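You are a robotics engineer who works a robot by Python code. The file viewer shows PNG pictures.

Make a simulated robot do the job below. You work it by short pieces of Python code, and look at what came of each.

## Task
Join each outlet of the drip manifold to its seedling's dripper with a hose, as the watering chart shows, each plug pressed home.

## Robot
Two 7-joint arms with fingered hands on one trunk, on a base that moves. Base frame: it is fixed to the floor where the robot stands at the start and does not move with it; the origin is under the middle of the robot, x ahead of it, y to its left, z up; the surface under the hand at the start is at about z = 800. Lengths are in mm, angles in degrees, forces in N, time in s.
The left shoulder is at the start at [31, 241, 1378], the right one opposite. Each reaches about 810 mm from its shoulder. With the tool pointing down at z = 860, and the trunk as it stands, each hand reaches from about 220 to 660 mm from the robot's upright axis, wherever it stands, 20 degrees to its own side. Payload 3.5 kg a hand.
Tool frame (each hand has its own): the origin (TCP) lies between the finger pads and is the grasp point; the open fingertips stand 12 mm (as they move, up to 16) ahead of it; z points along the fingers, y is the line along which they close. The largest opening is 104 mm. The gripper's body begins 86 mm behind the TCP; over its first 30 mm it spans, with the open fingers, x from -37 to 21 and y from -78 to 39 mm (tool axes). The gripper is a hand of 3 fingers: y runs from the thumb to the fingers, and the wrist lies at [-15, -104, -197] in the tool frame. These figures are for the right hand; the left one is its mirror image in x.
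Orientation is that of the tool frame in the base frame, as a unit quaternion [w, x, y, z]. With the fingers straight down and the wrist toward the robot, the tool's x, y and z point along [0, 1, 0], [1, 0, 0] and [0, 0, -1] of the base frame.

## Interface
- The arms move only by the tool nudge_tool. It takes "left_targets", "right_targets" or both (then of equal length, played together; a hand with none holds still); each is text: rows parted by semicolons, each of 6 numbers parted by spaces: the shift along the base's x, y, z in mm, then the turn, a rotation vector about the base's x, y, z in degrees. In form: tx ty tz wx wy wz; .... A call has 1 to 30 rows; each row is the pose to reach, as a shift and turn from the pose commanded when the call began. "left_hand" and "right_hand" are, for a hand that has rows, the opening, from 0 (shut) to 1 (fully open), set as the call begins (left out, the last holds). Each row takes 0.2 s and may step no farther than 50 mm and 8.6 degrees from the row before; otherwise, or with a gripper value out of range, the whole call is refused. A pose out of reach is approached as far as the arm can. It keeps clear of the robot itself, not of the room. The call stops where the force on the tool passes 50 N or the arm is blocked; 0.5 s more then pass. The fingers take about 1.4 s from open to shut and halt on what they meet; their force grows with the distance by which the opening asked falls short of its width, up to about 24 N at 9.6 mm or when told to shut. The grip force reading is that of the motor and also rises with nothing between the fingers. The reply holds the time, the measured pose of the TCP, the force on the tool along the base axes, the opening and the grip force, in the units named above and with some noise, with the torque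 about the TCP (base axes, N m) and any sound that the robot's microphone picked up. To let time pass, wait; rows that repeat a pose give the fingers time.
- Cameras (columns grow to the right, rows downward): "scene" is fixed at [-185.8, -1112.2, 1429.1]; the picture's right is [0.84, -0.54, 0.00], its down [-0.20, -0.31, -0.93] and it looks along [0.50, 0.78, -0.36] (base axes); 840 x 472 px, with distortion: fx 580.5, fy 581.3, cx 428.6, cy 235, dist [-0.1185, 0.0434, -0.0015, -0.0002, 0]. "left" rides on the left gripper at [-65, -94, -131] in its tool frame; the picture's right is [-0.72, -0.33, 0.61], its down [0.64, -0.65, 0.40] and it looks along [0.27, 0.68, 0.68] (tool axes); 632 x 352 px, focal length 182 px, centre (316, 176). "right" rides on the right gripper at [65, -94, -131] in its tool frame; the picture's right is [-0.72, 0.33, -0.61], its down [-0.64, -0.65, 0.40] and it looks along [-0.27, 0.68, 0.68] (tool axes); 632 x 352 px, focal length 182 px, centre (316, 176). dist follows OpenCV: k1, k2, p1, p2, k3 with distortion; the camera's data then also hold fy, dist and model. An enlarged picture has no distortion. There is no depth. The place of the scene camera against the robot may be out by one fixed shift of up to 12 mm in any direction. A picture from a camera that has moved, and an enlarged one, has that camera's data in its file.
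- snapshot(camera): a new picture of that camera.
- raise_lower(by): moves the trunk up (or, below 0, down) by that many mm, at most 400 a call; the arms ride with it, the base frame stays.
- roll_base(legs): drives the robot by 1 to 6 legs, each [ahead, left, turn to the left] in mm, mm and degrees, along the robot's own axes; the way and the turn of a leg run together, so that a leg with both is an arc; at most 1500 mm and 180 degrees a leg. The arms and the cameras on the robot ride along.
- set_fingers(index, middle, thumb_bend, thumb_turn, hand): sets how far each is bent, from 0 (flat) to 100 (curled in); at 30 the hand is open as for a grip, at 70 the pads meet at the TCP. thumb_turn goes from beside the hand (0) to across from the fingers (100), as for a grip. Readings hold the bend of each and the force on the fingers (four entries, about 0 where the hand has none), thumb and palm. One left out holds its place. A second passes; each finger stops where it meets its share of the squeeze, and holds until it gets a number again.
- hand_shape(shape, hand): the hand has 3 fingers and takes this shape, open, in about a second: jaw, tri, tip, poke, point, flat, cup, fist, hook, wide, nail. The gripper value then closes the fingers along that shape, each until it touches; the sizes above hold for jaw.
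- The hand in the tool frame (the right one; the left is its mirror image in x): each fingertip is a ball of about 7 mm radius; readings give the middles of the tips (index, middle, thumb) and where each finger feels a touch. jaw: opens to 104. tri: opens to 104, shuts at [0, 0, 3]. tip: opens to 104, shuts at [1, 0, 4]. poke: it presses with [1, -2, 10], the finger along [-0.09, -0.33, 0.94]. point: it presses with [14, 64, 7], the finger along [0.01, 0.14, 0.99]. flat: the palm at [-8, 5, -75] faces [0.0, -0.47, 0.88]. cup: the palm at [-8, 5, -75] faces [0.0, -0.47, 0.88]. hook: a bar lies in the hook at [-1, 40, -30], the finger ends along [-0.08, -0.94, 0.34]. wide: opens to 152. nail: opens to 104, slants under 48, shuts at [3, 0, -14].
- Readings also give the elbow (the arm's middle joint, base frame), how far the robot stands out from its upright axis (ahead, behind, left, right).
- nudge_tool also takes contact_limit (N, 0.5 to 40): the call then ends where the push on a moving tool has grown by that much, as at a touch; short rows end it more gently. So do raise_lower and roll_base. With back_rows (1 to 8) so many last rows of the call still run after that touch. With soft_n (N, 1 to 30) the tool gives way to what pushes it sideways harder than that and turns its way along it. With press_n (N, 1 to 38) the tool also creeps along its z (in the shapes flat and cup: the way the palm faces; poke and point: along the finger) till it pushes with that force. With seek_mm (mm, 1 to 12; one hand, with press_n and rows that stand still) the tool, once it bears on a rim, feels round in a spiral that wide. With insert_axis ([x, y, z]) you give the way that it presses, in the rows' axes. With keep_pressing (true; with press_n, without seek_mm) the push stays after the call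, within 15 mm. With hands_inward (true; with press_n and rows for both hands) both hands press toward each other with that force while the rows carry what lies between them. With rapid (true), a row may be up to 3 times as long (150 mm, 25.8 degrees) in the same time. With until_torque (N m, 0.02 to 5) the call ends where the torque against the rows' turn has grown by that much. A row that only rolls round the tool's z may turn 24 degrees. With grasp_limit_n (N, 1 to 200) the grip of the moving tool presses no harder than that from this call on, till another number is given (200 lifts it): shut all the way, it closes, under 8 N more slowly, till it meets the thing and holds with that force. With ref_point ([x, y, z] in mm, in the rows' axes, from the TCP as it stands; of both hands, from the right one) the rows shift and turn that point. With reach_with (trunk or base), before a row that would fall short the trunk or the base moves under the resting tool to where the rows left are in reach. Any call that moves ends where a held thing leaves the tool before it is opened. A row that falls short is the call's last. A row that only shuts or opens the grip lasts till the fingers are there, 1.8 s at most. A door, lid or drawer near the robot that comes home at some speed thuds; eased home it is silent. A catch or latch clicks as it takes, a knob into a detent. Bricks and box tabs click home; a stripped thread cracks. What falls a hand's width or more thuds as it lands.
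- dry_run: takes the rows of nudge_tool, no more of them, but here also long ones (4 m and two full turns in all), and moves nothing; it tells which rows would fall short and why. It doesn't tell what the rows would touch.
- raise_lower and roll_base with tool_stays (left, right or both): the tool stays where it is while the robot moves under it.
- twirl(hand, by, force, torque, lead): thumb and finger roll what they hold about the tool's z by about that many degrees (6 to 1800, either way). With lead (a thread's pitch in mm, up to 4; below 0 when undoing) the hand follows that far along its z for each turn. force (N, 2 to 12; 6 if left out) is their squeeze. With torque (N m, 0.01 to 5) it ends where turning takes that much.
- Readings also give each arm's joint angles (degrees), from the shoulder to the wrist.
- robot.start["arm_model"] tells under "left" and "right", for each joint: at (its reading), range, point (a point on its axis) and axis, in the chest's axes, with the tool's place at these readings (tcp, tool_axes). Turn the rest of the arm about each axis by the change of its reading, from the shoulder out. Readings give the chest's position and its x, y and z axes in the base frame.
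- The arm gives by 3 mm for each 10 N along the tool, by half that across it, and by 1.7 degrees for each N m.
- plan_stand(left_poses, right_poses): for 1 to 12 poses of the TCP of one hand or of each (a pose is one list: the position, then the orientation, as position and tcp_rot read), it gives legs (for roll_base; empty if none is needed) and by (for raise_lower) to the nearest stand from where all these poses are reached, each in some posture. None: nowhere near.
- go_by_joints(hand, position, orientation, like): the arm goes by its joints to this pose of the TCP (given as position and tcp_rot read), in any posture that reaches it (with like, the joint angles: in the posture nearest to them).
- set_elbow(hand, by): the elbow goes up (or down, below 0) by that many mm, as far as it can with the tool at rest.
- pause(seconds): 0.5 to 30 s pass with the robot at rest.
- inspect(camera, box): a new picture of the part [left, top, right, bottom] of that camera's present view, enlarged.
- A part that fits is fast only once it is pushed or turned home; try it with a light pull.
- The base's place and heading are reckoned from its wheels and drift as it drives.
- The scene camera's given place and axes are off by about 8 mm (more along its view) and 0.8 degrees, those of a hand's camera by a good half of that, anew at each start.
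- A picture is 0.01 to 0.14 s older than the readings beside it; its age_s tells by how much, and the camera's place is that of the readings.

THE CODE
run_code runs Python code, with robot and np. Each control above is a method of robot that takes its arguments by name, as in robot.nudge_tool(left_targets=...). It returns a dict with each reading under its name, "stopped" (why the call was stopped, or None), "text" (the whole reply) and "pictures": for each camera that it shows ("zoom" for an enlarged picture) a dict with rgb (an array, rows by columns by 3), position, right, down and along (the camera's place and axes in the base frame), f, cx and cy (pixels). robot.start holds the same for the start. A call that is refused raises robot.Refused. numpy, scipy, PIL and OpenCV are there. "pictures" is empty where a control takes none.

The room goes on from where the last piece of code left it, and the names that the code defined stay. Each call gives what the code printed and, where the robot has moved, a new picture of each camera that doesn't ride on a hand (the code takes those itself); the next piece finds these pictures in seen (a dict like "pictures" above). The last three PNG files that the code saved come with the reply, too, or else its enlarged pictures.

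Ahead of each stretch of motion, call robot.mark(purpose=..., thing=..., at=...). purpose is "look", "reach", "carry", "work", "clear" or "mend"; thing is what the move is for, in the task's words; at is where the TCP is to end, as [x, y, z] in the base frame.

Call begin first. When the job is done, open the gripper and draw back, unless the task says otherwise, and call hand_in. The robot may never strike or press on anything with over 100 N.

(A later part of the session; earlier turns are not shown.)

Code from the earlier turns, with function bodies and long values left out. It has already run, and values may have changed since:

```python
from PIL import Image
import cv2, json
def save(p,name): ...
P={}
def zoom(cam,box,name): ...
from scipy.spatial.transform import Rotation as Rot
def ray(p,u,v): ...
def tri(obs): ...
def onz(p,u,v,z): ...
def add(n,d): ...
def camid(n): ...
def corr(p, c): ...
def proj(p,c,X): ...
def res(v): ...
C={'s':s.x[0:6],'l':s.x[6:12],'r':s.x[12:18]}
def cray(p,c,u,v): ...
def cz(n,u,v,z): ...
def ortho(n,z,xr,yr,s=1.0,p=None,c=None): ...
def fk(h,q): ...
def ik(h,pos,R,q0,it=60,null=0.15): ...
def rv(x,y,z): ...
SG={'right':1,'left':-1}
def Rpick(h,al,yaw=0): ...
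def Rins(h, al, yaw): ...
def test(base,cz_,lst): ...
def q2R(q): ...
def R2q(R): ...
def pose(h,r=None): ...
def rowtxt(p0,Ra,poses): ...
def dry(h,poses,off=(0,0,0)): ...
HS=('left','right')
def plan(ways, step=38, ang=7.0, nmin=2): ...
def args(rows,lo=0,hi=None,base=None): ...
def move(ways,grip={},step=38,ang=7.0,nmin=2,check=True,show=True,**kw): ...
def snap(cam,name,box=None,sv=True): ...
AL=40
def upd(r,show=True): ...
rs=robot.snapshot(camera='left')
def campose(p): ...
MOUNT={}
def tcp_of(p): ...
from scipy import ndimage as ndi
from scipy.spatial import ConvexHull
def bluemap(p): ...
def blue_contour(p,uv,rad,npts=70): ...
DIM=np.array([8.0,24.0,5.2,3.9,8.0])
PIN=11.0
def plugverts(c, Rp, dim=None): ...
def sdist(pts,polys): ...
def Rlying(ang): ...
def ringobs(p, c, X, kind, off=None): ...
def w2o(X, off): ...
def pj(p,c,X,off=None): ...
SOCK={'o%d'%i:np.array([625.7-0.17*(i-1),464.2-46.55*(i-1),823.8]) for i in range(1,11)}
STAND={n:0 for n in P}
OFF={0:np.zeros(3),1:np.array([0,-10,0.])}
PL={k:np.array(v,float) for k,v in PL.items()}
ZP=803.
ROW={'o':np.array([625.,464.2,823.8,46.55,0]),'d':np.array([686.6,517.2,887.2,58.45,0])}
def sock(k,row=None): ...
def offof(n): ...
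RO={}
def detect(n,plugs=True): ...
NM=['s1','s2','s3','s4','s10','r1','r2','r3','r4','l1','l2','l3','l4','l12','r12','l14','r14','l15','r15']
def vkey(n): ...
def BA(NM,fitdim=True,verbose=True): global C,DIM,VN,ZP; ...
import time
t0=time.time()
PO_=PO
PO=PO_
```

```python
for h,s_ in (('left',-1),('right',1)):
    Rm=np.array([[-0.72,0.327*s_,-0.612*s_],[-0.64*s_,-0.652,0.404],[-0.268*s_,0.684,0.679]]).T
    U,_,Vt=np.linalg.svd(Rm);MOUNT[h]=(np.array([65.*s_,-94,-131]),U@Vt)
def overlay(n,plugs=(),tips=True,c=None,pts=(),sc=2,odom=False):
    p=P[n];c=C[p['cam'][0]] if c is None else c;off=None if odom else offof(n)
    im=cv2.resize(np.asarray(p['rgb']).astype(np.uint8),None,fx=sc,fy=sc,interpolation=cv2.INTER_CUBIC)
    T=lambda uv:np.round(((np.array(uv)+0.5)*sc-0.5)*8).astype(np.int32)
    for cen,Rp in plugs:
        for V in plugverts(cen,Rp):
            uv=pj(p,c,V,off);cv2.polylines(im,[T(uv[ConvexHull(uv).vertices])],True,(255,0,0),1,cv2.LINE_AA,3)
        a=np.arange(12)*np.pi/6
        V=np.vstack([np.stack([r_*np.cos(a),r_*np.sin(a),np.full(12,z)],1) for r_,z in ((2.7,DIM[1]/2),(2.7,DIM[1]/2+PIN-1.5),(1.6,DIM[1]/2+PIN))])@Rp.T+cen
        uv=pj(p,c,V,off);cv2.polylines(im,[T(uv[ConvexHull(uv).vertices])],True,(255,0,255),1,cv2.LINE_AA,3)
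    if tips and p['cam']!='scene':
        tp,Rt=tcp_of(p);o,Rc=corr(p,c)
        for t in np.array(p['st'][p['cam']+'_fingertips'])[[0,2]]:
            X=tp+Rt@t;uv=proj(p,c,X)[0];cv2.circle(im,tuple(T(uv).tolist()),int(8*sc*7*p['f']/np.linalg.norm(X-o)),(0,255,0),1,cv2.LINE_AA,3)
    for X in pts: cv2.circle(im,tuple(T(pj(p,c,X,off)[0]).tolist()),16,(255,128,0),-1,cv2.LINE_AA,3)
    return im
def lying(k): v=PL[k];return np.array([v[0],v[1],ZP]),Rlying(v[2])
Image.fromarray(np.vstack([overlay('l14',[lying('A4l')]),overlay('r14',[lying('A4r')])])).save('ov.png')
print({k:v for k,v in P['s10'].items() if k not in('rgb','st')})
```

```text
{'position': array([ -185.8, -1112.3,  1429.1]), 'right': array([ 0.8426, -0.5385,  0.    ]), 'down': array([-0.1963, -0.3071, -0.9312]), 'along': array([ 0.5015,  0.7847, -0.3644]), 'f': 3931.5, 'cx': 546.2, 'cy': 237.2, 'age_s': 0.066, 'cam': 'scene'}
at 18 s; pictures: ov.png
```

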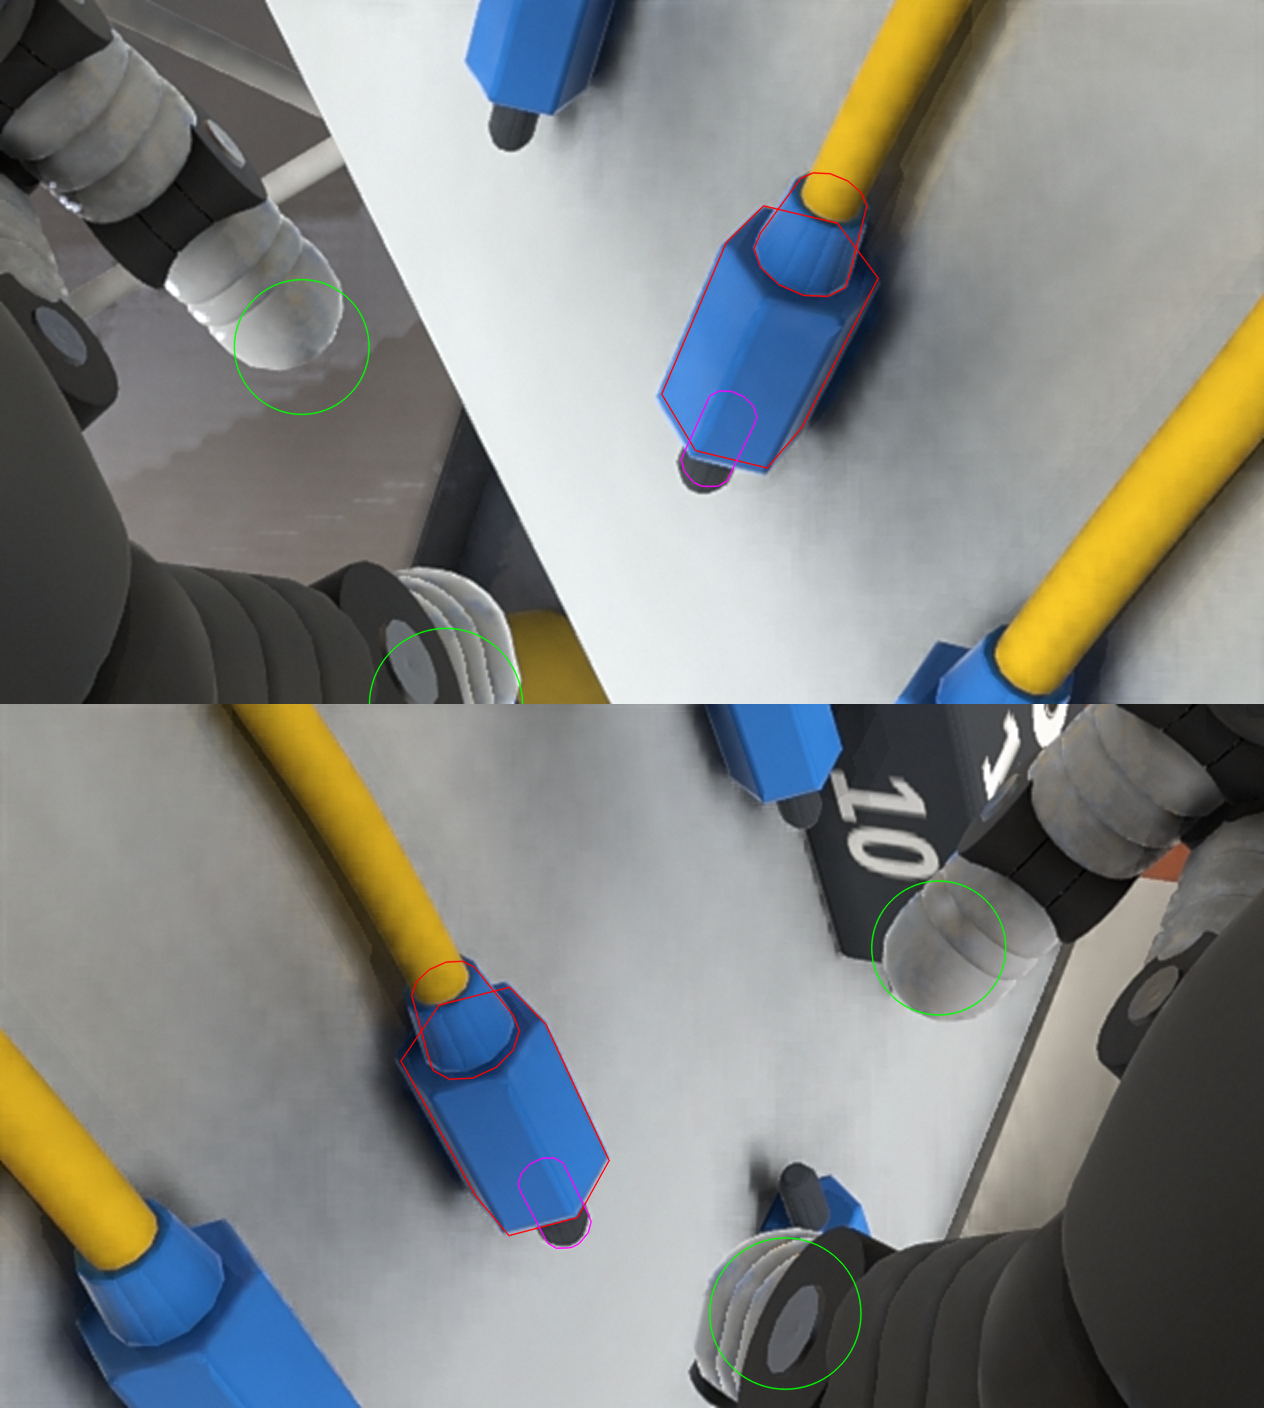

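```python
TO={'l14':[(0,(136,152),3),(2,(222,321),6)],'r14':[(0,(475,126),3),(2,(386,300),6)]}
FS={'s':0.,'l':0.,'r':0.}
_proj=proj
def BA(NM,fitdim=True,verbose=True,sw=1.0,its=12,extra=None):
    global C,ZP,DIM,VN
    pk=sorted({k for n in NM for k in PO[n]});sk=sorted({STAND[n] for n in NM if P[n]['cam']!='scene'}-{0});vk=sorted({vkey(n) for n in NM if P[n]['cam']!='scene'})
    x0=np.concatenate([C['s'],C['l'],C['r'],ROW['o'],ROW['d'],[ZP],DIM]+[OFF[s] for s in sk]+[PL[k] for k in pk]+[np.zeros(6) for v in vk])
    io=34;ip=io+3*len(sk);iv=ip+3*len(pk)
    blocks=[]
    for n in NM:
        cam=P[n]['cam'][0];ic=list(range('slr'.index(cam)*6,'slr'.index(cam)*6+6));w=sw if cam=='s' else 1
        ivv=[] if cam=='s' else list(range(iv+6*vk.index(vkey(n)),iv+6*vk.index(vkey(n))+6))
        iof=[] if cam=='s' or STAND[n]==0 else list(range(io+3*sk.index(STAND[n]),io+3*sk.index(STAND[n])+3))
        def cc(x,ic=ic,ivv=ivv,iof=iof): return x[ic]+(x[ivv] if ivv else 0),(x[iof] if iof else None)
        if RO[n]:
            def f(x,n=n,cc=cc,w=w):
                c,off=cc(x);row={'o':x[18:23],'d':x[23:28]}
                return w*((pj(P[n],c,np.array([sock(k,row) for k in RO[n]]),off)-np.array(list(RO[n].values())))/0.3).ravel()
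            blocks.append((f,ic+ivv+iof+list(range(18,28)),n))
        if n in TO:
            def f(x,n=n,ic=ic):
                tp,Rt=tcp_of(P[n]);T=np.array(P[n]['st'][P[n]['cam']+'_fingertips'])
                return np.concatenate([(proj(P[n],x[ic],tp+Rt@T[i])[0]-uv)/s_ for i,uv,s_ in TO[n]])
            blocks.append((f,ic,n+'tips'))
        for k,ct in PO[n].items():
            j=ip+3*pk.index(k)
            def f(x,n=n,cc=cc,j=j,ct=ct,w=w):
                c,off=cc(x);V=plugverts(np.array([x[j],x[j+1],x[28]]),Rlying(x[j+2]),x[29:34])
                d=sdist(ct,[pj(P[n],c,v,off) for v in V])/0.7
                return np.sign(d)*np.sqrt(np.log1p(d*d))*0.35*w
            blocks.append((f,ic+ivv+iof+[j,j+1,j+2,28]+(list(range(29,34)) if fitdim else []),n+k))
    sig=np.full(len(x0),np.inf);mu=x0.copy();mu[:18]=0
    sig[:18]=[9,9,12,.6,.6,.6]+[3,3,4,.35,.35,.35]*2;sig[iv:]=np.tile([.5,.5,.5,.12,.12,.12],len(vk));sig[ip:iv]=np.tile([20,20,10],len(pk));sig[29:34]=2;sig[io:ip]=np.tile([20,20,2],len(sk))
    for i,(m_,s_) in (extra or {}).items(): mu[i]=m_;sig[i]=s_
    x=x0.copy()
    for it in range(its):
        Hh=np.diag(1/sig**2+1e-6);g=(x-mu)/sig**2;cost=0;rms={}
        for f,idx,nm in blocks:
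            r0=f(x);J=np.zeros((len(r0),len(idx)))
            for a,i in enumerate(idx):
                x[i]+=1e-3;J[:,a]=(f(x)-r0)/1e-3;x[i]-=1e-3
            Hh[np.ix_(idx,idx)]+=J.T@J;g[idx]+=J.T@r0;cost+=r0@r0;rms[nm]=round(float(np.sqrt(np.mean(r0**2))),2)
        dx=np.linalg.solve(Hh,-g)*(0.6 if it<its-3 else 0.4);x+=dx
    sd=np.sqrt(np.diag(np.linalg.inv(Hh)))
    C={'s':x[:6],'l':x[6:12],'r':x[12:18]};ROW['o']=x[18:23];ROW['d']=x[23:28];ZP=x[28];DIM=x[29:34]
    for i,s in enumerate(sk): OFF[s]=x[io+3*i:io+3*i+3]
    for i,k in enumerate(pk): PL[k]=x[ip+3*i:ip+3*i+3]
    VN={v:x[iv+6*i:iv+6*i+6] for i,v in enumerate(vk)}
    if verbose:
        print('cost',round(cost),'step',np.abs(dx).max().round(3));print({k:v.round(2).tolist() for k,v in C.items()},'sd',sd[:18].round(2).tolist());print({k:v.round(2).tolist() for k,v in ROW.items()},'ZP',ZP.round(2),sd[28].round(2),'DIM',DIM.round(2));print({k:v.round(2).tolist() for k,v in OFF.items()})
        print({k:v for k,v in rms.items() if v>0.45});print([v.round(2).tolist() for v in VN.values()])
PO['r14'].pop('B5l',None);PO['s10'].pop('A5l',None)
for sw in (1,0.2):
    BA(NM,sw=sw)
    print([w2o(lying(k)[0],OFF[1]).round(1) for k in('A4l','A4r')])
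```

```text
cost 283 step 0.062
{'s': [-23.37, 17.44, 0.49, 0.11, 0.59, 0.65], 'l': [1.85, -1.88, -2.07, 0.59, 0.23, 0.17], 'r': [2.02, -3.59, -2.88, -0.11, 0.63, 0.1]} sd [2.72, 1.29, 2.34, 0.04, 0.1, 0.07, 0.6, 0.62, 0.77, 0.13, 0.11, 0.09, 0.55, 0.6, 0.76, 0.12, 0.11, 0.09]
{'o': [626.74, 455.94, 831.23, 46.03, -0.49], 'd': [687.98, 509.39, 893.84, 58.02, -0.49]} ZP 808.71 0.7 DIM [ 7.47 23.13  4.77  3.34  8.67]
{0: [0.0, 0.0, 0.0], 1: [-3.99, -4.59, -0.02]}
{'l14tips': 1.44, 'r14tips': 1.12}
[[-0.2, -0.17, -0.04, 0.08, 0.02, 0.13], [-0.11, 0.05, 0.08, -0.01, -0.09, -0.04], [-0.27, -0.09, -0.13, 0.04, -0.05, -0.04], [0.02, 0.08, 0.03, -0.05, 0.06, 0.09], [0.14, 0.16, 0.02, -0.06, 0.05, -0.02], [0.2, -0.29, -0.03, 0.06, 0.04, -0.07]]
[array([[512.1, 504.2, 808.7]]), array([[508.2,  70.4, 808.7]])]
cost 87 step 0.014
{'s': [-10.68, 12.82, 1.04, -0.06, 0.09, 0.72], 'l': [1.92, -3.2, -3.31, 0.19, 0.32, 0.08], 'r': [2.72, -3.4, -2.33, -0.01, 0.41, -0.15]} sd [3.83, 2.92, 3.58, 0.1, 0.14, 0.13, 0.62, 0.68, 0.8, 0.15, 0.12, 0.1, 0.58, 0.62, 0.77, 0.14, 0.12, 0.11]
{'o': [623.09, 456.87, 830.92, 45.99, -0.05], 'd': [684.18, 510.93, 893.12, 58.01, -0.03]} ZP 808.88 0.71 DIM [ 7.54 23.18  4.76  3.36  8.6 ]
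{0: [0.0, 0.0, 0.0], 1: [-2.4, -5.61, -0.24]}
{'l14tips': 1.44, 'r14tips': 0.98}
[[-0.1, -0.22, -0.09, 0.04, -0.01, -0.01], [-0.02, 0.06, 0.01, -0.02, -0.02, -0.03], [-0.11, -0.2, 0.1, 0.02, -0.01, 0.01], [-0.08, -0.02, -0.06, 0.02, -0.02, 0.0], [0.22, 0.2, -0.08, -0.06, 0.08, -0.02], [0.34, -0.09, 0.04, 0.02, 0.08, 0.03]]
[array([[510.5, 503.1, 808.9]]), array([[508.4,  70.2, 808.9]])]
at 18 s; pictures: none, as the robot has not moved
```

```python
CMD={}
_pose=pose
def pose(h,r=None):
    if r is not None or h not in CMD: return _pose(h,r)
    return CMD[h]
def meas(h):
    p=snap(h,'_'+h,sv=False);return tcp_of(p)
def sync(hs=HS,w=1.0):
    for h in hs:
        p,R=meas(h)
        if h in CMD and w<1:
            p0,Ra=CMD[h];p=p0+w*(p-p0);R=Rot.from_rotvec(w*Rot.from_matrix(R@Ra.T).as_rotvec()).as_matrix()@Ra
        CMD[h]=(p,R)
def move(ways,grip={},step=38,ang=7.0,nmin=2,check=True,show=True,hold=0,**kw):
    rows=plan(ways,step,ang,nmin)
    rows={h:w+[w[-1]]*hold for h,w in rows.items()};n=len(next(iter(rows.values())))
    if n>30: raise Exception('too many rows %d'%n)
    a=args(rows)
    if check:
        t=robot.dry_run(**a)['text']
        if 'fall short' in t: print(t); raise Exception('dry run short')
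    for h,g in grip.items(): a[h+'_hand']=g
    r=upd(robot.nudge_tool(**a,**kw),show)
    bad=r['stopped'] is not None or 'out of reach' in r['text'] or 'press_n' in kw or 'soft_n' in kw
    for h in ways:
        if bad: CMD[h]=meas(h)
        else: CMD[h]=rows[h][-1]
    r['bad']=bad
    return r
sync()
for h in HS: print(h,CMD[h][0].round(1),np.degrees(Rot.from_matrix(CMD[h][1]@Rpick(h,AL).T).as_rotvec()).round(2))
TIPM=np.array([0,-0.3,3.8])
def grasp_pose(h,k,off,dz=0.5,back=1.5,al=None):
    c,Rp=lying(k);c=w2o(c-Rp[:,2]*back,off)[0];yaw=PL[k][2]+off[2]+90*SG[h]
    R=Rpick(h,AL if al is None else al,yaw);return c+[0,0,dz]-R@TIPM,R
G={'left':grasp_pose('left','A4l',OFF[1]),'right':grasp_pose('right','A4r',OFF[1])}
print({h:G[h][0].round(1) for h in G})
r=move({h:[(G[h][0]+[0,0,25],G[h][1]),(G[h][0]+[0,0,6],G[h][1])] for h in HS},step=20)
snap('left','l16',[275,175,380,245]);snap('right','r16',[252,175,357,245])
for h in HS: print(h,(meas(h)[0]-CMD[h][0]).round(1))
```

```text
left [512.9 510.5 855.5] [ 0.67 -0.15 -0.12]
right [511.6  80.9 854.1] [ 0.11  0.01 -0.16]
{'left': array([510.7, 499.2, 812.3]), 'right': array([508.8,  74.1, 812.3])}
t 19.3 stop: None base [96.0, 327.7, 0.2]
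  left [508.7, 498.6, 818.5] F [0.0, -0.4, 0.6] w 26.6 g 0.0 q [17, 9, -52, 94, -37, -94, 33]
  right [508.7, 76.1, 818.6] F [0.0, -0.1, -0.4] w 26.4 g 0.1 q [19, 27, -55, 103, -24, -93, 40]
left [ 0.6 -0.7  0.6]
right [-0.4  1.3 -0.3]
at 19 s; pictures: scene, l16.png, r16.png
```

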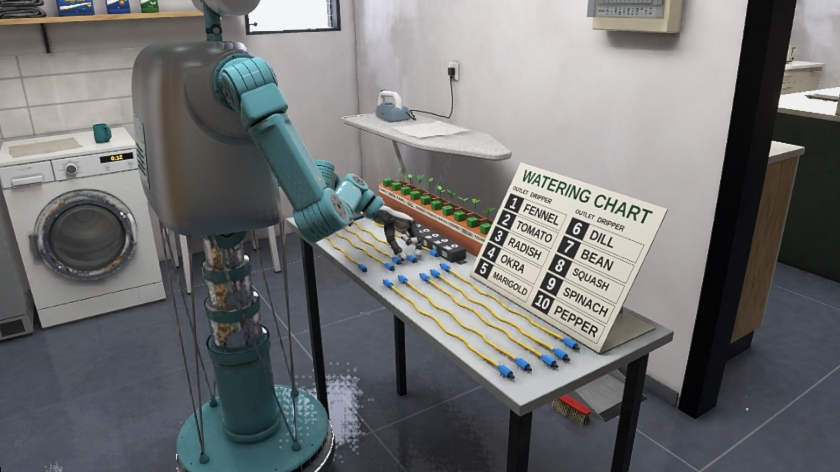

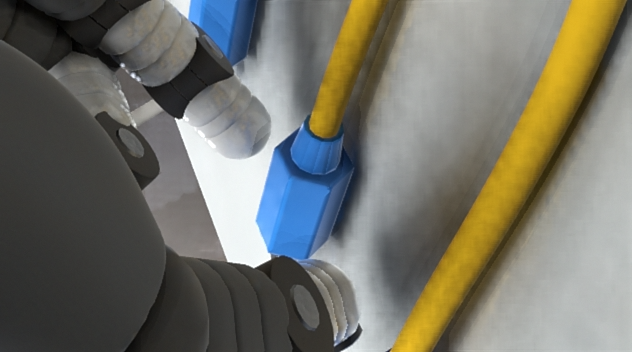

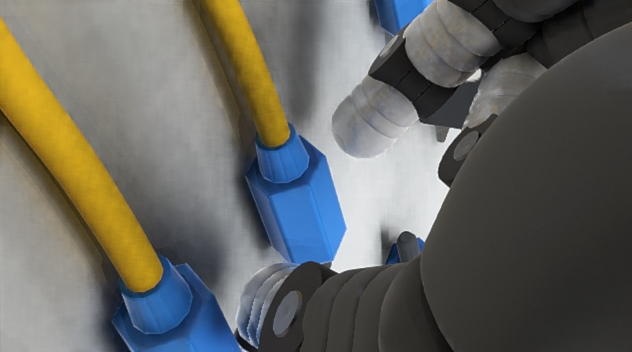

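```python
for h in HS:
    r=move({h:[(G[h][0]+[0,0,-3],G[h][1])]},step=1.5,contact_limit=2.0)
    print(h,CMD[h][0].round(1),r[h+'_finger forces'],r[h+'_fingertips'])
snap('left','l17',[275,175,380,245]);snap('right','r17',[252,175,357,245])
```

```text
t 21.3 stop: stopped in row 7 (left hand): the force on the tool changed by as much as was asked; the commanded pose now lies on the row's line, as far along as the tool got base [96.0, 327.7, 0.2]
  left [508.9, 497.9, 812.0] F [0.9, -0.1, 0.7] w 26.5 g 0.0 q [17, 9, -52, 92, -36, -94, 35]
  right [508.8, 76.2, 819.1] F [-0.3, -0.8, 0.1] w 26.4 g 0.1 q [19, 27, -55, 103, -24, -93, 40]
  ! stopped in row 7 (left hand): the force on the tool changed by as much as was asked; the commanded pose now lies on the row's line, as far along as the tool got
left [510.1 498.5 811.1] [0.0, 0.1, 0.0, 0.0, 0.6, 0.0] [[-0.3, 20.5, 4.7], [9.4, -4.0, -46.3], [-0.2, -21.4, 2.4]]
t 23.5 stop: stopped in row 8 (right hand): the force on the tool changed by as much as was asked; the commanded pose now lies on the row's line, as far along as the tool got base [96.0, 327.7, 0.2]
  left [508.9, 498.0, 812.1] F [0.9, -0.6, 0.4] w 26.3 g 0.2 q [17, 9, -52, 92, -36, -94, 35]
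  right [508.0, 75.4, 811.9] F [0.1, 0.3, -0.2] w 26.3 g 0.0 q [19, 27, -55, 101, -25, -92, 40]
  ! stopped in row 8 (right hand): the force on the tool changed by as much as was asked; the commanded pose now lies on the row's line, as far along as the tool got
right [507.5  75.7 811.7] [0.1, 0.0, 0.0, 0.0, 0.7, 0.0] [[0.0, 20.7, 3.8], [-8.7, -3.7, -47.6], [-0.3, -22.1, 3.3]]
at 24 s; pictures: scene, l17.png, r17.png
```

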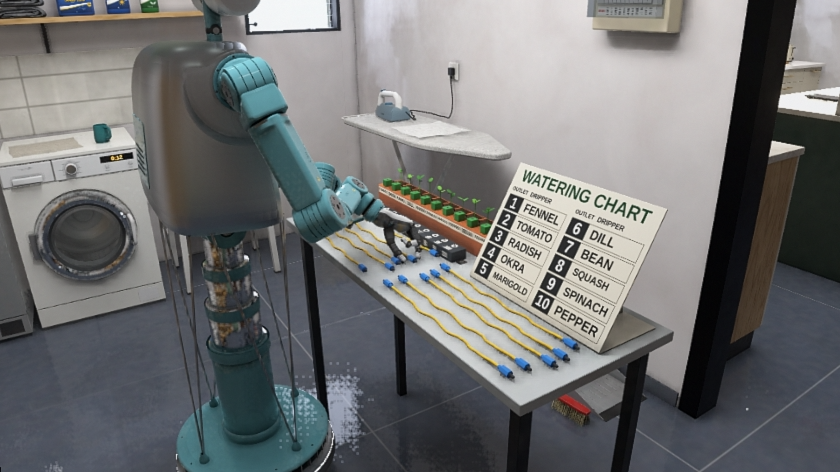

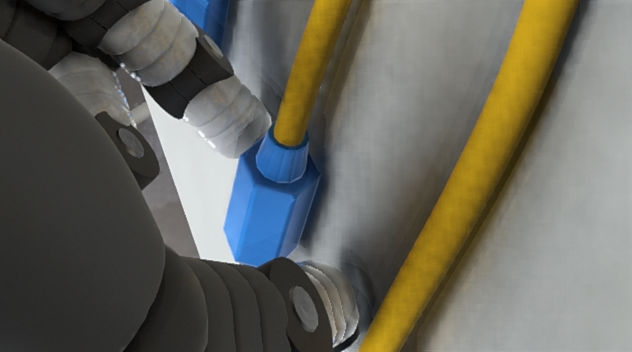

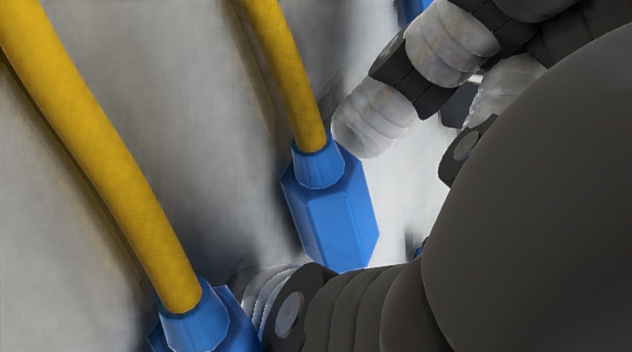

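```python
def grip(g,**kw):
    a={}
    for h,v in g.items(): a[h+'_targets']='0 0 0 0 0 0';a[h+'_hand']=v
    r=upd(robot.nudge_tool(**a,**kw))
    for h in g: print('  ',h,r[h+'_finger forces'],r[h+'_fingertips'],r[h+'_ft_torque'])
    return r
robot.mark(purpose='reach',thing='hose plugs',at=[508,75,812])
r=grip({'left':0,'right':0})
snap('left','l18',[275,175,380,245]);snap('right','r18',[252,175,357,245]);snap('scene','s11',[375,235,435,275])
```

```text
t 24.6 stop: None base [96.0, 327.7, 0.2]
  left [509.1, 498.0, 812.1] F [-0.1, 1.1, -0.5] w 8.9 g 21.9 q [17, 9, -52, 92, -36, -94, 35]
  right [508.1, 75.8, 812.9] F [1.0, 0.2, 2.0] w 7.7 g 15.2 q [19, 27, -55, 101, -25, -92, 40]
   left [16.5, 0.0, 0.0, 0.0, 15.7, 0.0] [[0.2, 11.6, 4.5], [9.0, -2.9, -49.0], [0.5, -12.0, 3.0]] [0.01, -0.02, -0.01]
   right [18.2, 0.0, 0.1, 0.0, 17.1, 0.0] [[0.9, 10.0, 4.1], [-8.8, -2.6, -48.8], [0.1, -13.6, 2.2]] [-0.02, -0.01, -0.01]
at 25 s; pictures: scene, l18.png, r18.png, s11.png
```

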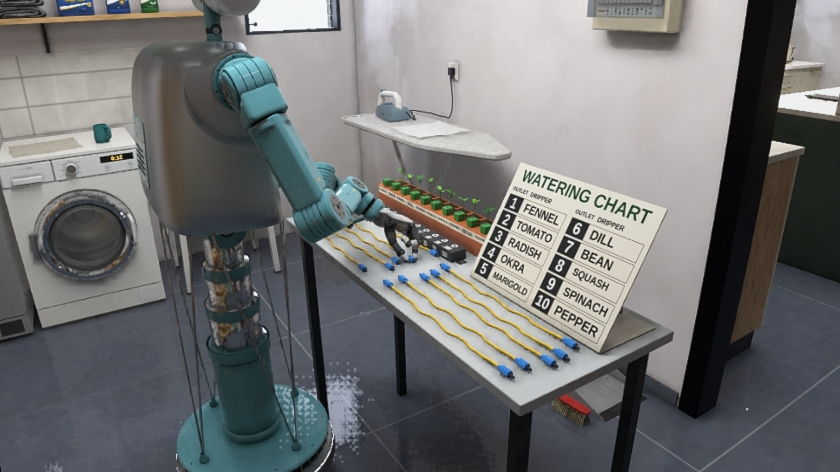

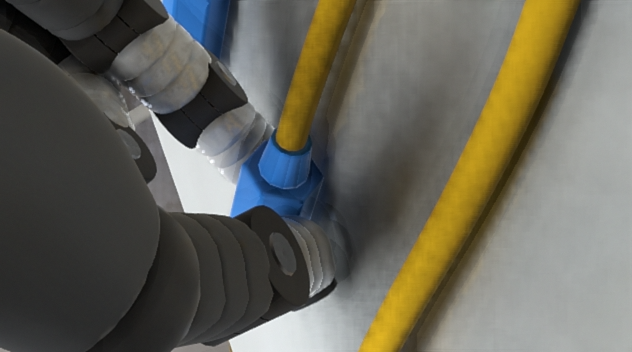

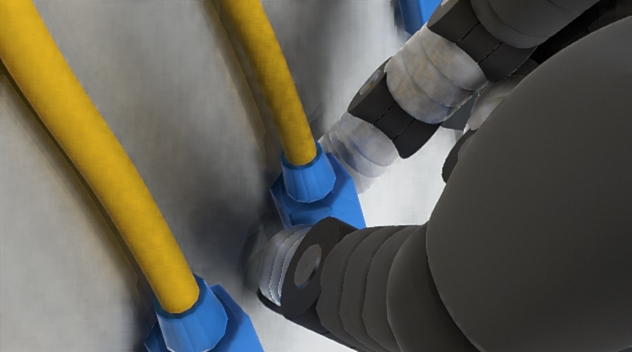

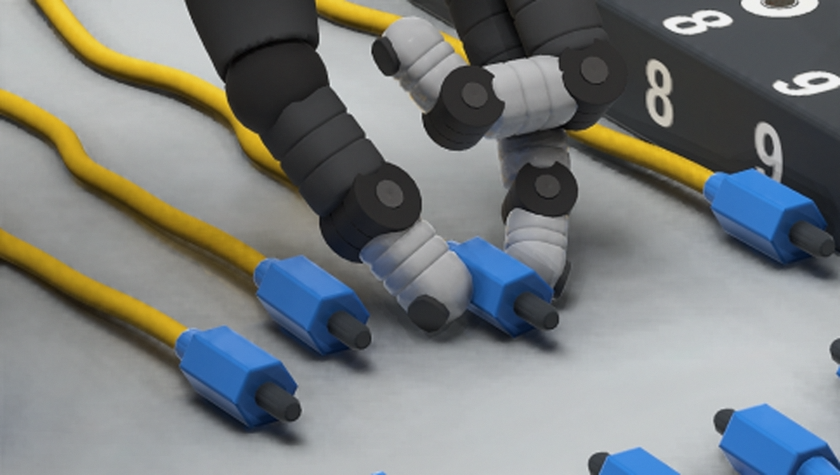

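```python
sync(w=0.7)
YAW=45
robot.mark(purpose='carry',thing='hose',at=[570,250,900])
pl_,Rl=pose('left');pr_,Rr=pose('right')
r=move({'left':[(pl_+[0,-4,35],Rl),([575,500,930],Rins('left',AL,YAW))],'right':[(pr_+[0,8,35],Rr),([570,260,900],Rins('right',AL,YAW))]},step=25,ang=6)
for h in HS: print(h,r[h+'_finger forces'],r[h+'_fingertips'])
snap('left','l19');snap('right','r19');snap('scene','s12',[320,130,480,240])
```

```text
t 29.5 stop: None base [96.0, 327.7, 0.2]
  left [575.1, 499.2, 930.5] F [0.0, 0.3, -0.7] w 9.7 g 10.8 q [-3, 13, -16, 120, -11, -54, 88]
  right [570.7, 259.1, 899.8] F [-0.5, 0.1, 0.4] w 9.0 g 11.6 q [4, 12, -36, 110, -30, -58, 110]
left [11.0, 0.1, 0.0, 0.0, 11.0, 0.0] [[0.2, 11.6, 4.5], [7.9, -1.9, -57.4], [0.5, -12.0, 3.0]]
right [10.2, 0.0, 0.0, 0.0, 10.1, 0.1] [[0.9, 10.0, 4.1], [-9.0, -1.4, -58.7], [0.1, -13.6, 2.2]]
at 30 s; pictures: scene, l19.png, r19.png, s12.png
```

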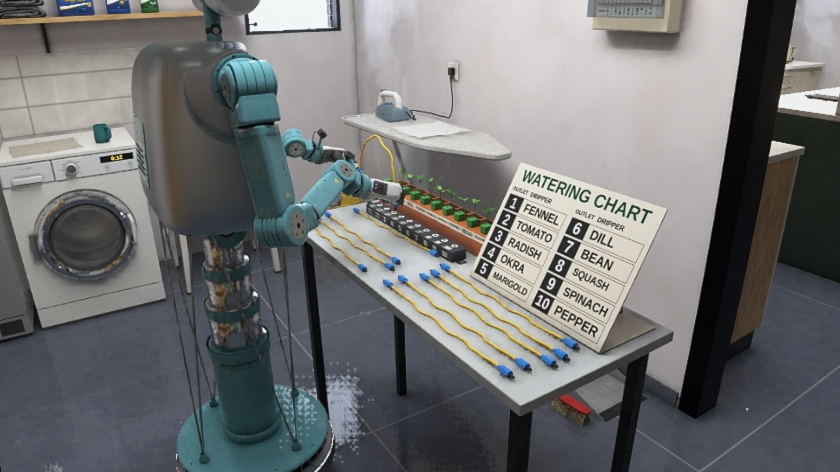

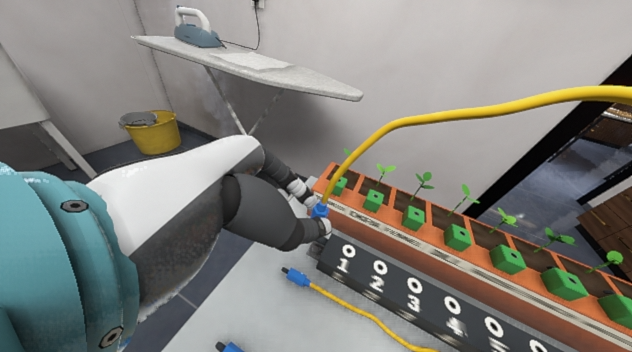

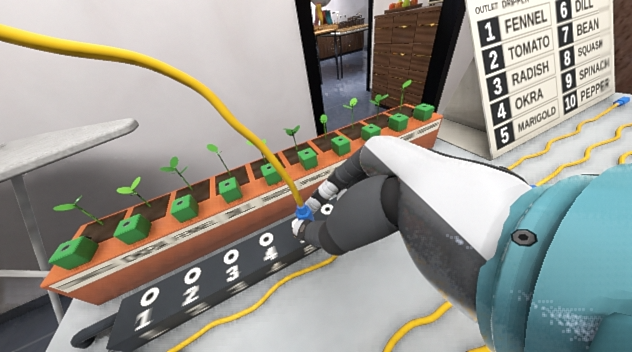

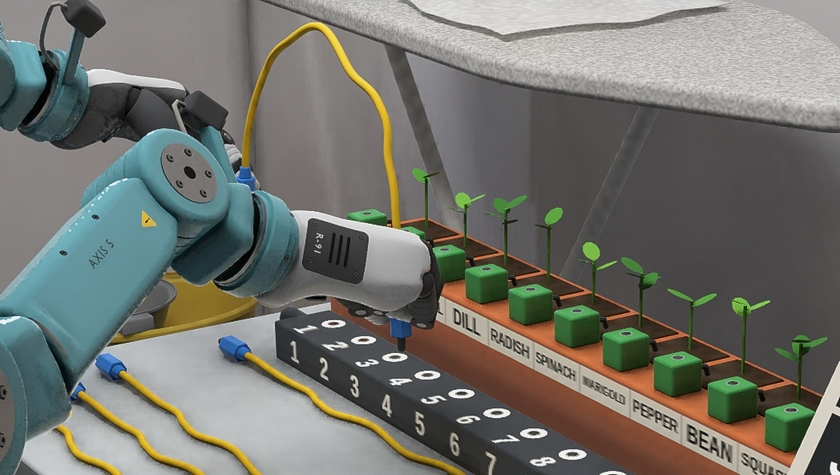

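```python
def toolpt(n,uv,xt,hand,tn=None):
    p=P[n];o,d=cray(p,C[p['cam'][0]],*uv)
    tp,Rt=tcp_of(P[tn or n])
    if p['cam']=='scene': o2=w2o(o,OFF[1])[0];d=rv(0,0,OFF[1][2])@d;o=o2
    o=Rt.T@(o-tp);d=Rt.T@d;return (o+d*(xt-o[0])/d[0]).round(0)
print('thumb IP',toolpt('r18',(307,266),8,'right'),toolpt('s11',(391,193),-8,'right','r18'),'MCP',toolpt('s11',(278,85),0,'right','r18'))
print('index DIP',toolpt('r18',(375,80),11,'right'),toolpt('s11',(546,186),-5,'right','r18'))
print('mid DIP',toolpt('s11',(476,94),-18,'right','r18'),'PIP',toolpt('s11',(591,70),-20,'right','r18'))
for nm,uv,xt in [('thumb base',(277,85),0),('thumbMCP',(290,175),0),('midMCP',(440,55),-16),('idxMCP',(405,100),14),('palm',(330,40),-20)]: print(nm,toolpt('s10',uv,xt,'right','r14'))
print('idx PIP',toolpt('r19',(360,168),8,'right'),toolpt('r19',(375,150),14,'right'))
for nm,uv,xt in [('cam',(206,108),65),('knuckle',(425,260),0),('wristring',(265,245),-10),('J6',(190,172),-15)]: print(nm,toolpt('s12',uv,xt,'right','r19'))
snap('scene','s13',[340,160,420,215])
```

```text
thumb IP [  8. -24. -16.] [ -8. -21. -20.] MCP [  0. -33. -51.]
index DIP [ 11.  14. -17.] [ -5.  18. -13.]
mid DIP [-18.   2. -34.] PIP [-20.  30. -32.]
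thumb base [  0. -30. -89.]
thumbMCP [  0. -38. -52.]
midMCP [-16.  33. -81.]
idxMCP [ 14.  29. -76.]
palm [-20. -12. -95.]
idx PIP [  8.  17. -65.] [ 14.  18. -83.]
cam [  65.  -97. -166.]
knuckle [  0.  37. -97.]
wristring [ -10.  -56. -132.]
J6 [ -15.  -68. -247.]
at 30 s; pictures: s13.png
```

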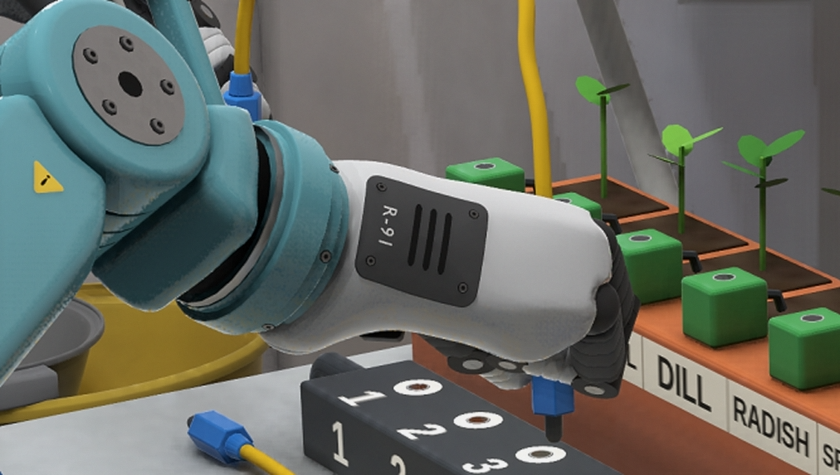

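```python
CAPS=[((0.5,11,4),(3,17,-15),8),((3,17,-15),(7,28,-38),9),((7,28,-38),(14,28,-80),10),((-12,2,-34),(-14,30,-32),9),((-14,30,-32),(-15,31,-81),10),
      ((0,-12,3),(0,-23,-18),8.5),((0,-23,-18),(0,-34,-51),10),((0,-34,-51),(0,-30,-90),15),((10,22,-88),(5,-40,-130),18),((-14,22,-88),(-18,-40,-130),18),
      ((-10,-52,-130),(-15,-104,-197),36),((65,-94,-131),(65,-100,-140),20),((65,-100,-140),(20,-75,-160),8)]
def handspheres(h):
    o=[]
    for a,b,r_ in CAPS:
        a=np.array(a,float);b=np.array(b,float);n=int(np.linalg.norm(b-a)/8)+2
        for t in np.linspace(0,1,n): o.append(np.r_[(a+t*(b-a))*[SG[h],1,1],r_])
    return np.array(o)
HSP={h:handspheres(h) for h in HS}
CH={1:3,2:1,3:5,4:2,5:7,6:4,7:9,8:10,9:6,10:8}
def arch(a,b,L=385):
    a=a+[0,0,32];b=b+[0,0,32];t=np.linspace(0,1,60)[:,None]
    for k in np.arange(100,400,2.):
        c=(1-t)**3*a+3*(1-t)**2*t*(a+[0,0,k])+3*(1-t)*t*t*(b+[0,0,k])+t**3*b
        if np.linalg.norm(np.diff(c,axis=0),axis=1).sum()>L: break
    d=(b-a)*[1,1,0];sep=np.linalg.norm(d);d/=sep
    c=c-d*np.sin(2*np.pi*t)*np.sin(np.pi*t)*max(0,(170-sep))*0.2
    S=np.c_[c,np.full(len(c),2.5)]
    pl=[np.r_[e-[0,0,z],r_] for e in (a,b) for z,r_ in ((4,4.5),(12,7.5),(20,7.5),(27,7.5))]
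    return np.vstack([S,pl])
ARCH={i:arch(sock('o%d'%i),sock('d%d'%j)) for i,j in CH.items()}
def hand_at(h,X,yaw,al=40,up=0):
    R=Rins(h,al,yaw);p=X+[0,0,13+up]-R@TIPM;S=HSP[h].copy();S[:,:3]=S[:,:3]@R.T+p;return S
def clear(A,B): return (np.linalg.norm(A[:,None,:3]-B[None,:,:3],axis=2)-A[:,None,3]-B[None,:,3]).min()
YAWS=[0,10,20,30,40,50,60,70]
def who(i):
    dh='left' if sock('d%d'%CH[i])[1]>sock('o%d'%i)[1] else 'right'
    return dh,('right' if dh=='left' else 'left')
CL={}
for i in CH:
    dh,oh=who(i)
    for kind,h,X in (('d',dh,sock('d%d'%CH[i])),('o',oh,sock('o%d'%i))):
        CL[i,kind]=np.array([[min(clear(hand_at(h,X,y,up=u),ARCH[j]) for u in (0,14)) if j!=i else 99 for j in range(1,11)] for y in YAWS])
YP={'d':np.array([5,3,1.5,.5,0,0,.5,2]),'o':np.array([4,2,1,.3,0,0,1,4])}
def cost(i,S):
    tot=0;ch=[]
    for kind in 'do':
        cl=CL[i,kind][:,[j-1 for j in S]] if S else np.full((len(YAWS),1),99.)
        c=(np.clip(10-cl,0,None)**2).sum(1)/10+YP[kind];k=c.argmin();tot+=c[k];ch.append((YAWS[k],round(cl[k].min())))
    return tot,ch
from functools import lru_cache
@lru_cache(None)
def best(S):
    if len(S)==10: return 0,()
    o=[]
    for i in set(CH)-set(S):
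        c,ch=cost(i,list(S));b=best(tuple(sorted(S+(i,))));o.append((c+b[0],((i,ch),)+b[1]))
    return min(o,key=lambda x:x[0])
print(best(()))
for i in CH: 
    b=best((i,));print(i,round(b[0],1),b[1])
```

```text
(np.float64(32.665741847875054), ((1, [(40, 99), (40, 99)]), (9, [(40, 95), (40, 292)]), (6, [(20, 12), (40, 50)]), (3, [(0, 1), (40, 26)]), (4, [(70, 11), (40, 22)]), (2, [(40, 34), (10, 13)]), (10, [(60, 11), (40, 22)]), (5, [(10, 4), (10, 13)]), (7, [(70, 11), (10, 13)]), (8, [(40, 34), (10, 13)])))
1 32.7 ((9, [(40, 95), (40, 292)]), (6, [(20, 12), (40, 50)]), (3, [(0, 1), (40, 26)]), (4, [(70, 11), (40, 22)]), (2, [(40, 34), (10, 13)]), (10, [(60, 11), (40, 22)]), (5, [(10, 4), (10, 13)]), (7, [(70, 11), (10, 13)]), (8, [(40, 34), (10, 13)]))
2 50.5 ((1, [(50, 12), (40, 22)]), (9, [(40, 95), (40, 291)]), (6, [(20, 9), (40, 50)]), (3, [(0, 1), (10, 13)]), (10, [(60, 11), (40, 22)]), (5, [(10, 4), (40, 22)]), (4, [(20, -3), (10, 13)]), (7, [(70, 11), (10, 13)]), (8, [(40, 34), (10, 13)]))
3 66.4 ((1, [(70, -4), (40, 68)]), (9, [(20, 12), (40, 182)]), (10, [(60, 11), (40, 22)]), (5, [(0, 16), (40, 26)]), (6, [(30, -5), (40, 22)]), (4, [(70, 11), (10, 13)]), (2, [(40, 34), (10, 13)]), (7, [(70, 11), (10, 13)]), (8, [(40, 34), (10, 13)]))
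4 49.2 ((9, [(40, 18), (40, 206)]), (6, [(60, 12), (40, 50)]), (1, [(10, 6), (40, 52)]), (2, [(40, 34), (40, 22)]), (3, [(0, -2), (10, 13)]), (10, [(60, 11), (40, 22)]), (5, [(10, 4), (10, 13)]), (7, [(70, 11), (10, 13)]), (8, [(40, 34), (10, 13)]))
5 58.6 ((1, [(40, 39), (40, 160)]), (3, [(70, 4), (40, 26)]), (10, [(20, 12), (40, 121)]), (9, [(0, 1), (10, 13)]), (6, [(30, -5), (40, 22)]), (4, [(70, 11), (10, 13)]), (2, [(40, 34), (10, 13)]), (7, [(70, 11), (10, 13)]), (8, [(40, 34), (10, 13)]))
6 37.9 ((9, [(70, 4), (40, 114)]), (1, [(20, 12), (40, 121)]), (3, [(0, 1), (40, 26)]), (4, [(70, 11), (40, 22)]), (2, [(40, 34), (10, 13)]), (10, [(60, 11), (40, 22)]), (5, [(10, 4), (10, 13)]), (7, [(70, 11), (10, 13)]), (8, [(40, 34), (10, 13)]))
7 58.5 ((1, [(40, 132), (40, 252)]), (3, [(40, 18), (40, 26)]), (10, [(10, 6), (40, 52)]), (9, [(20, 12), (10, 13)]), (5, [(0, 0), (40, 26)]), (8, [(40, 34), (10, 13)]), (6, [(30, -5), (10, 13)]), (4, [(70, 11), (10, 13)]), (2, [(40, 34), (10, 13)]))
8 98.8 ((1, [(40, 178), (40, 296)]), (10, [(30, 0), (40, 49)]), (9, [(40, 76), (10, 13)]), (6, [(20, 12), (40, 26)]), (3, [(0, 1), (40, 26)]), (4, [(70, 11), (40, 22)]), (2, [(40, 34), (10, 13)]), (5, [(10, -10), (10, 13)]), (7, [(20, -3), (10, 13)]))
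9 32.7 ((1, [(40, 96), (40, 225)]), (6, [(20, 12), (40, 50)]), (3, [(0, 1), (40, 26)]), (4, [(70, 11), (40, 22)]), (2, [(40, 34), (10, 13)]), (10, [(60, 11), (40, 22)]), (5, [(10, 4), (10, 13)]), (7, [(70, 11), (10, 13)]), (8, [(40, 34), (10, 13)]))
10 34.2 ((1, [(40, 205), (40, 337)]), (9, [(40, 92), (10, 13)]), (6, [(20, 12), (40, 50)]), (3, [(0, 1), (40, 26)]), (4, [(70, 11), (40, 22)]), (2, [(40, 34), (10, 13)]), (5, [(10, 4), (10, 13)]), (7, [(70, 11), (10, 13)]), (8, [(40, 34), (10, 13)]))
at 30 s; pictures: none, as the robot has not moved
```

```python
snap('left','l20',[320,150,600,310],sv=False);snap('right','r20',[40,160,310,320],sv=False)
for n in ('l20','r20'): STAND[n]=1;detect(n,plugs=False);print(list(RO[n]))
NM+=['l20','r20']
BA(NM,sw=0.2,extra={28:(808.7,0.4)})
def ins_pose(h,k,yaw,gap,off):
    R=rv(0,0,off[2])@Rins(h,AL,yaw);X=w2o(sock(k),off)[0]
    return X+[0,0,gap+PIN+DIM[1]/2+1.5]-R@TIPM,R
robot.mark(purpose='carry',thing='hose plug to FENNEL dripper',at=w2o(sock('d3'),OFF[1])[0].round().tolist())
p,R=ins_pose('right','d3',45,8,OFF[1]);print(p)
r=move({'right':[([620,325,945],R),(p+[-8,-8,14],R),(p,R)],'left':[([595,555,885],Rins('left',AL,40))]},step=25,ang=6)
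snap('left','l21');snap('right','r21');snap('scene','s14',[370,160,440,205])
```

```text
['o1', 'o2', 'o3', 'd2', 'd3', 'd4', 'd5', 'd6']
['o1', 'o2', 'o3', 'o4', 'd1', 'd2', 'd3', 'd4', 'd5']
cost 90 step 0.017
{'s': [-10.32, 13.42, 0.98, -0.04, 0.07, 0.66], 'l': [2.05, -2.89, -3.46, 0.18, 0.29, 0.05], 'r': [2.16, -3.1, -2.4, 0.07, 0.47, -0.11]} sd [3.37, 2.86, 3.42, 0.1, 0.12, 0.12, 0.49, 0.48, 0.63, 0.1, 0.09, 0.08, 0.43, 0.48, 0.58, 0.1, 0.08, 0.08]
{'o': [623.04, 457.28, 830.86, 46.01, -0.01], 'd': [684.01, 511.4, 893.17, 58.02, 0.0]} ZP 808.7 0.34 DIM [ 7.54 23.19  4.74  3.37  8.56]
{0: [0.0, 0.0, 0.0], 1: [-2.66, -5.97, -0.27]}
{'l14tips': 1.46, 'r14tips': 1.07}
[[-0.09, -0.21, -0.03, 0.06, -0.02, -0.01], [0.02, 0.06, -0.05, 0.01, -0.0, -0.01], [-0.02, -0.03, 0.02, -0.01, 0.0, 0.0], [-0.01, -0.02, -0.15, 0.02, -0.04, -0.03], [0.33, 0.29, -0.07, -0.09, 0.1, -0.02], [0.43, -0.17, 0.01, 0.04, 0.1, 0.04], [-0.63, -0.2, 0.16, 0.05, -0.07, 0.06], [-0.11, 0.4, -0.03, -0.13, -0.02, -0.03]]
[680.16779784 386.72769992 927.70663567]
t 32.0 stop: None base [96.0, 327.7, 0.2]
  left [595.4, 553.4, 886.8] F [-0.3, 0.1, 0.0] w 9.7 g 10.5 q [-3, 15, -11, 110, -11, -44, 91]
  right [681.8, 388.0, 926.7] F [-0.4, -0.1, -0.7] w 9.6 g 11.3 q [38, -2, -56, 75, -25, -64, 127]
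at 32 s; pictures: scene, l21.png, r21.png, s14.png
```

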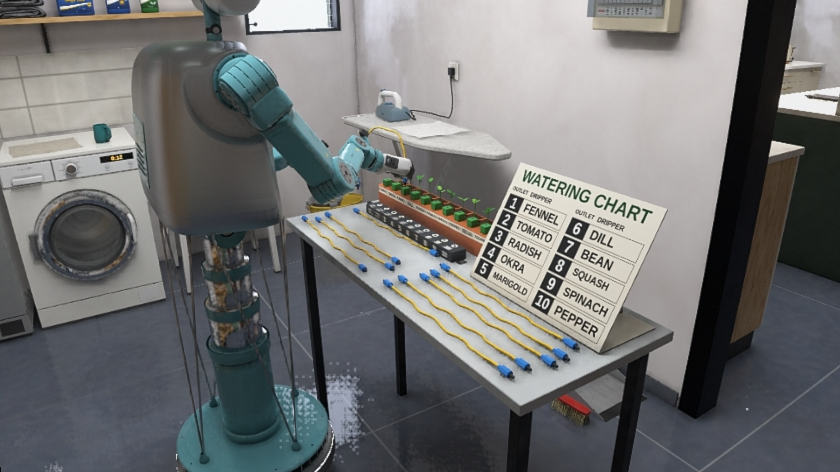

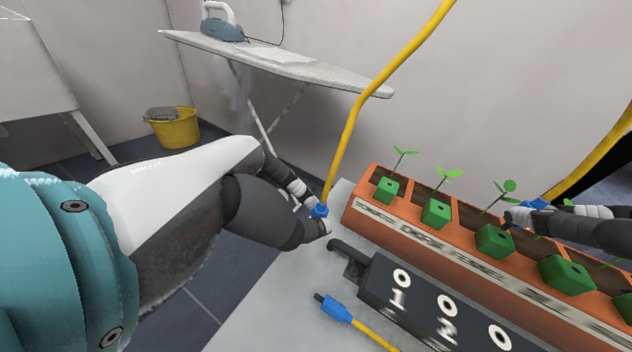

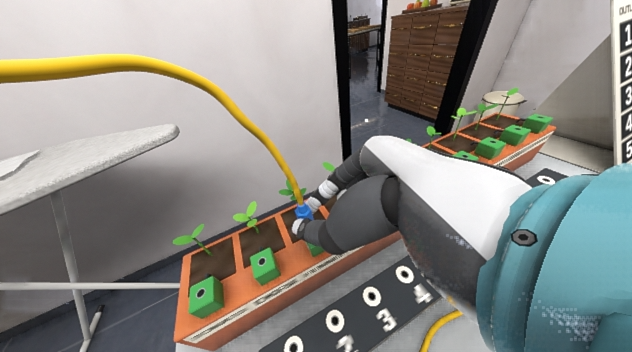

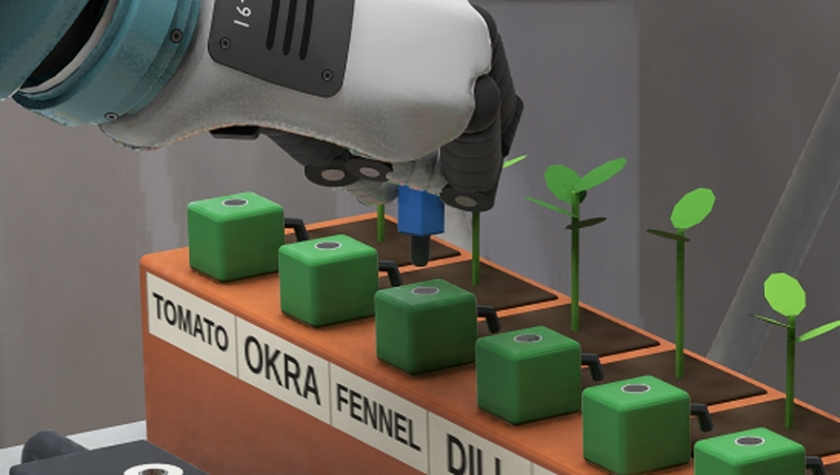

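```python
snap('left','l22',[460,190,580,260]);snap('right','r22',[252,180,357,250]);snap('right','r23',[180,200,420,352],sv=False);snap('left','l23',[360,160,600,352],sv=False)
for n in ('l22','r22','r23','l23','s14'): STAND[n]=1;detect(n,plugs=False);print(n,list(RO[n]))
AX={h:np.array([-np.cos(np.radians(AL))*SG[h],0,np.sin(np.radians(AL))]) for h in HS}
def nominal(h):
    z=AX[h];x=np.array([0,1.,0]);return TIPM+1.5*z,np.array([x,np.cross(z,x),z]).T
def o2w(X,off):
    c=np.array([600,250,0.]);return (np.atleast_2d(X)-c-np.array([off[0],off[1],0]))@rv(0,0,off[2])+c
def inworld(tcp,ih,off):
    return o2w(tcp[0]+tcp[1]@ih[0],off)[0],rv(0,0,-off[2])@tcp[1]@ih[1]
pw=inworld(tcp_of(P['r22']),nominal('right'),OFF[1])
ims=[overlay(n,[pw],tips=False,pts=[sock('d3')],sc=2) for n in('l22','r22')]
Image.fromarray(np.vstack(ims)).save('ov.png')
Image.fromarray(overlay('s14',[pw],tips=False,pts=[sock('d3')],sc=2)[200:800,500:1200]).save('ov2.png')
```

```text
l22 ['d3']
r22 []
r23 ['o2', 'o3', 'o4', 'd1', 'd2']
l23 ['o1', 'o2', 'd1', 'd2', 'd3', 'd4']
s14 ['d1', 'd2', 'd3', 'd4', 'd5', 'd6']
at 32 s; pictures: r22.png, ov.png, ov2.png
```

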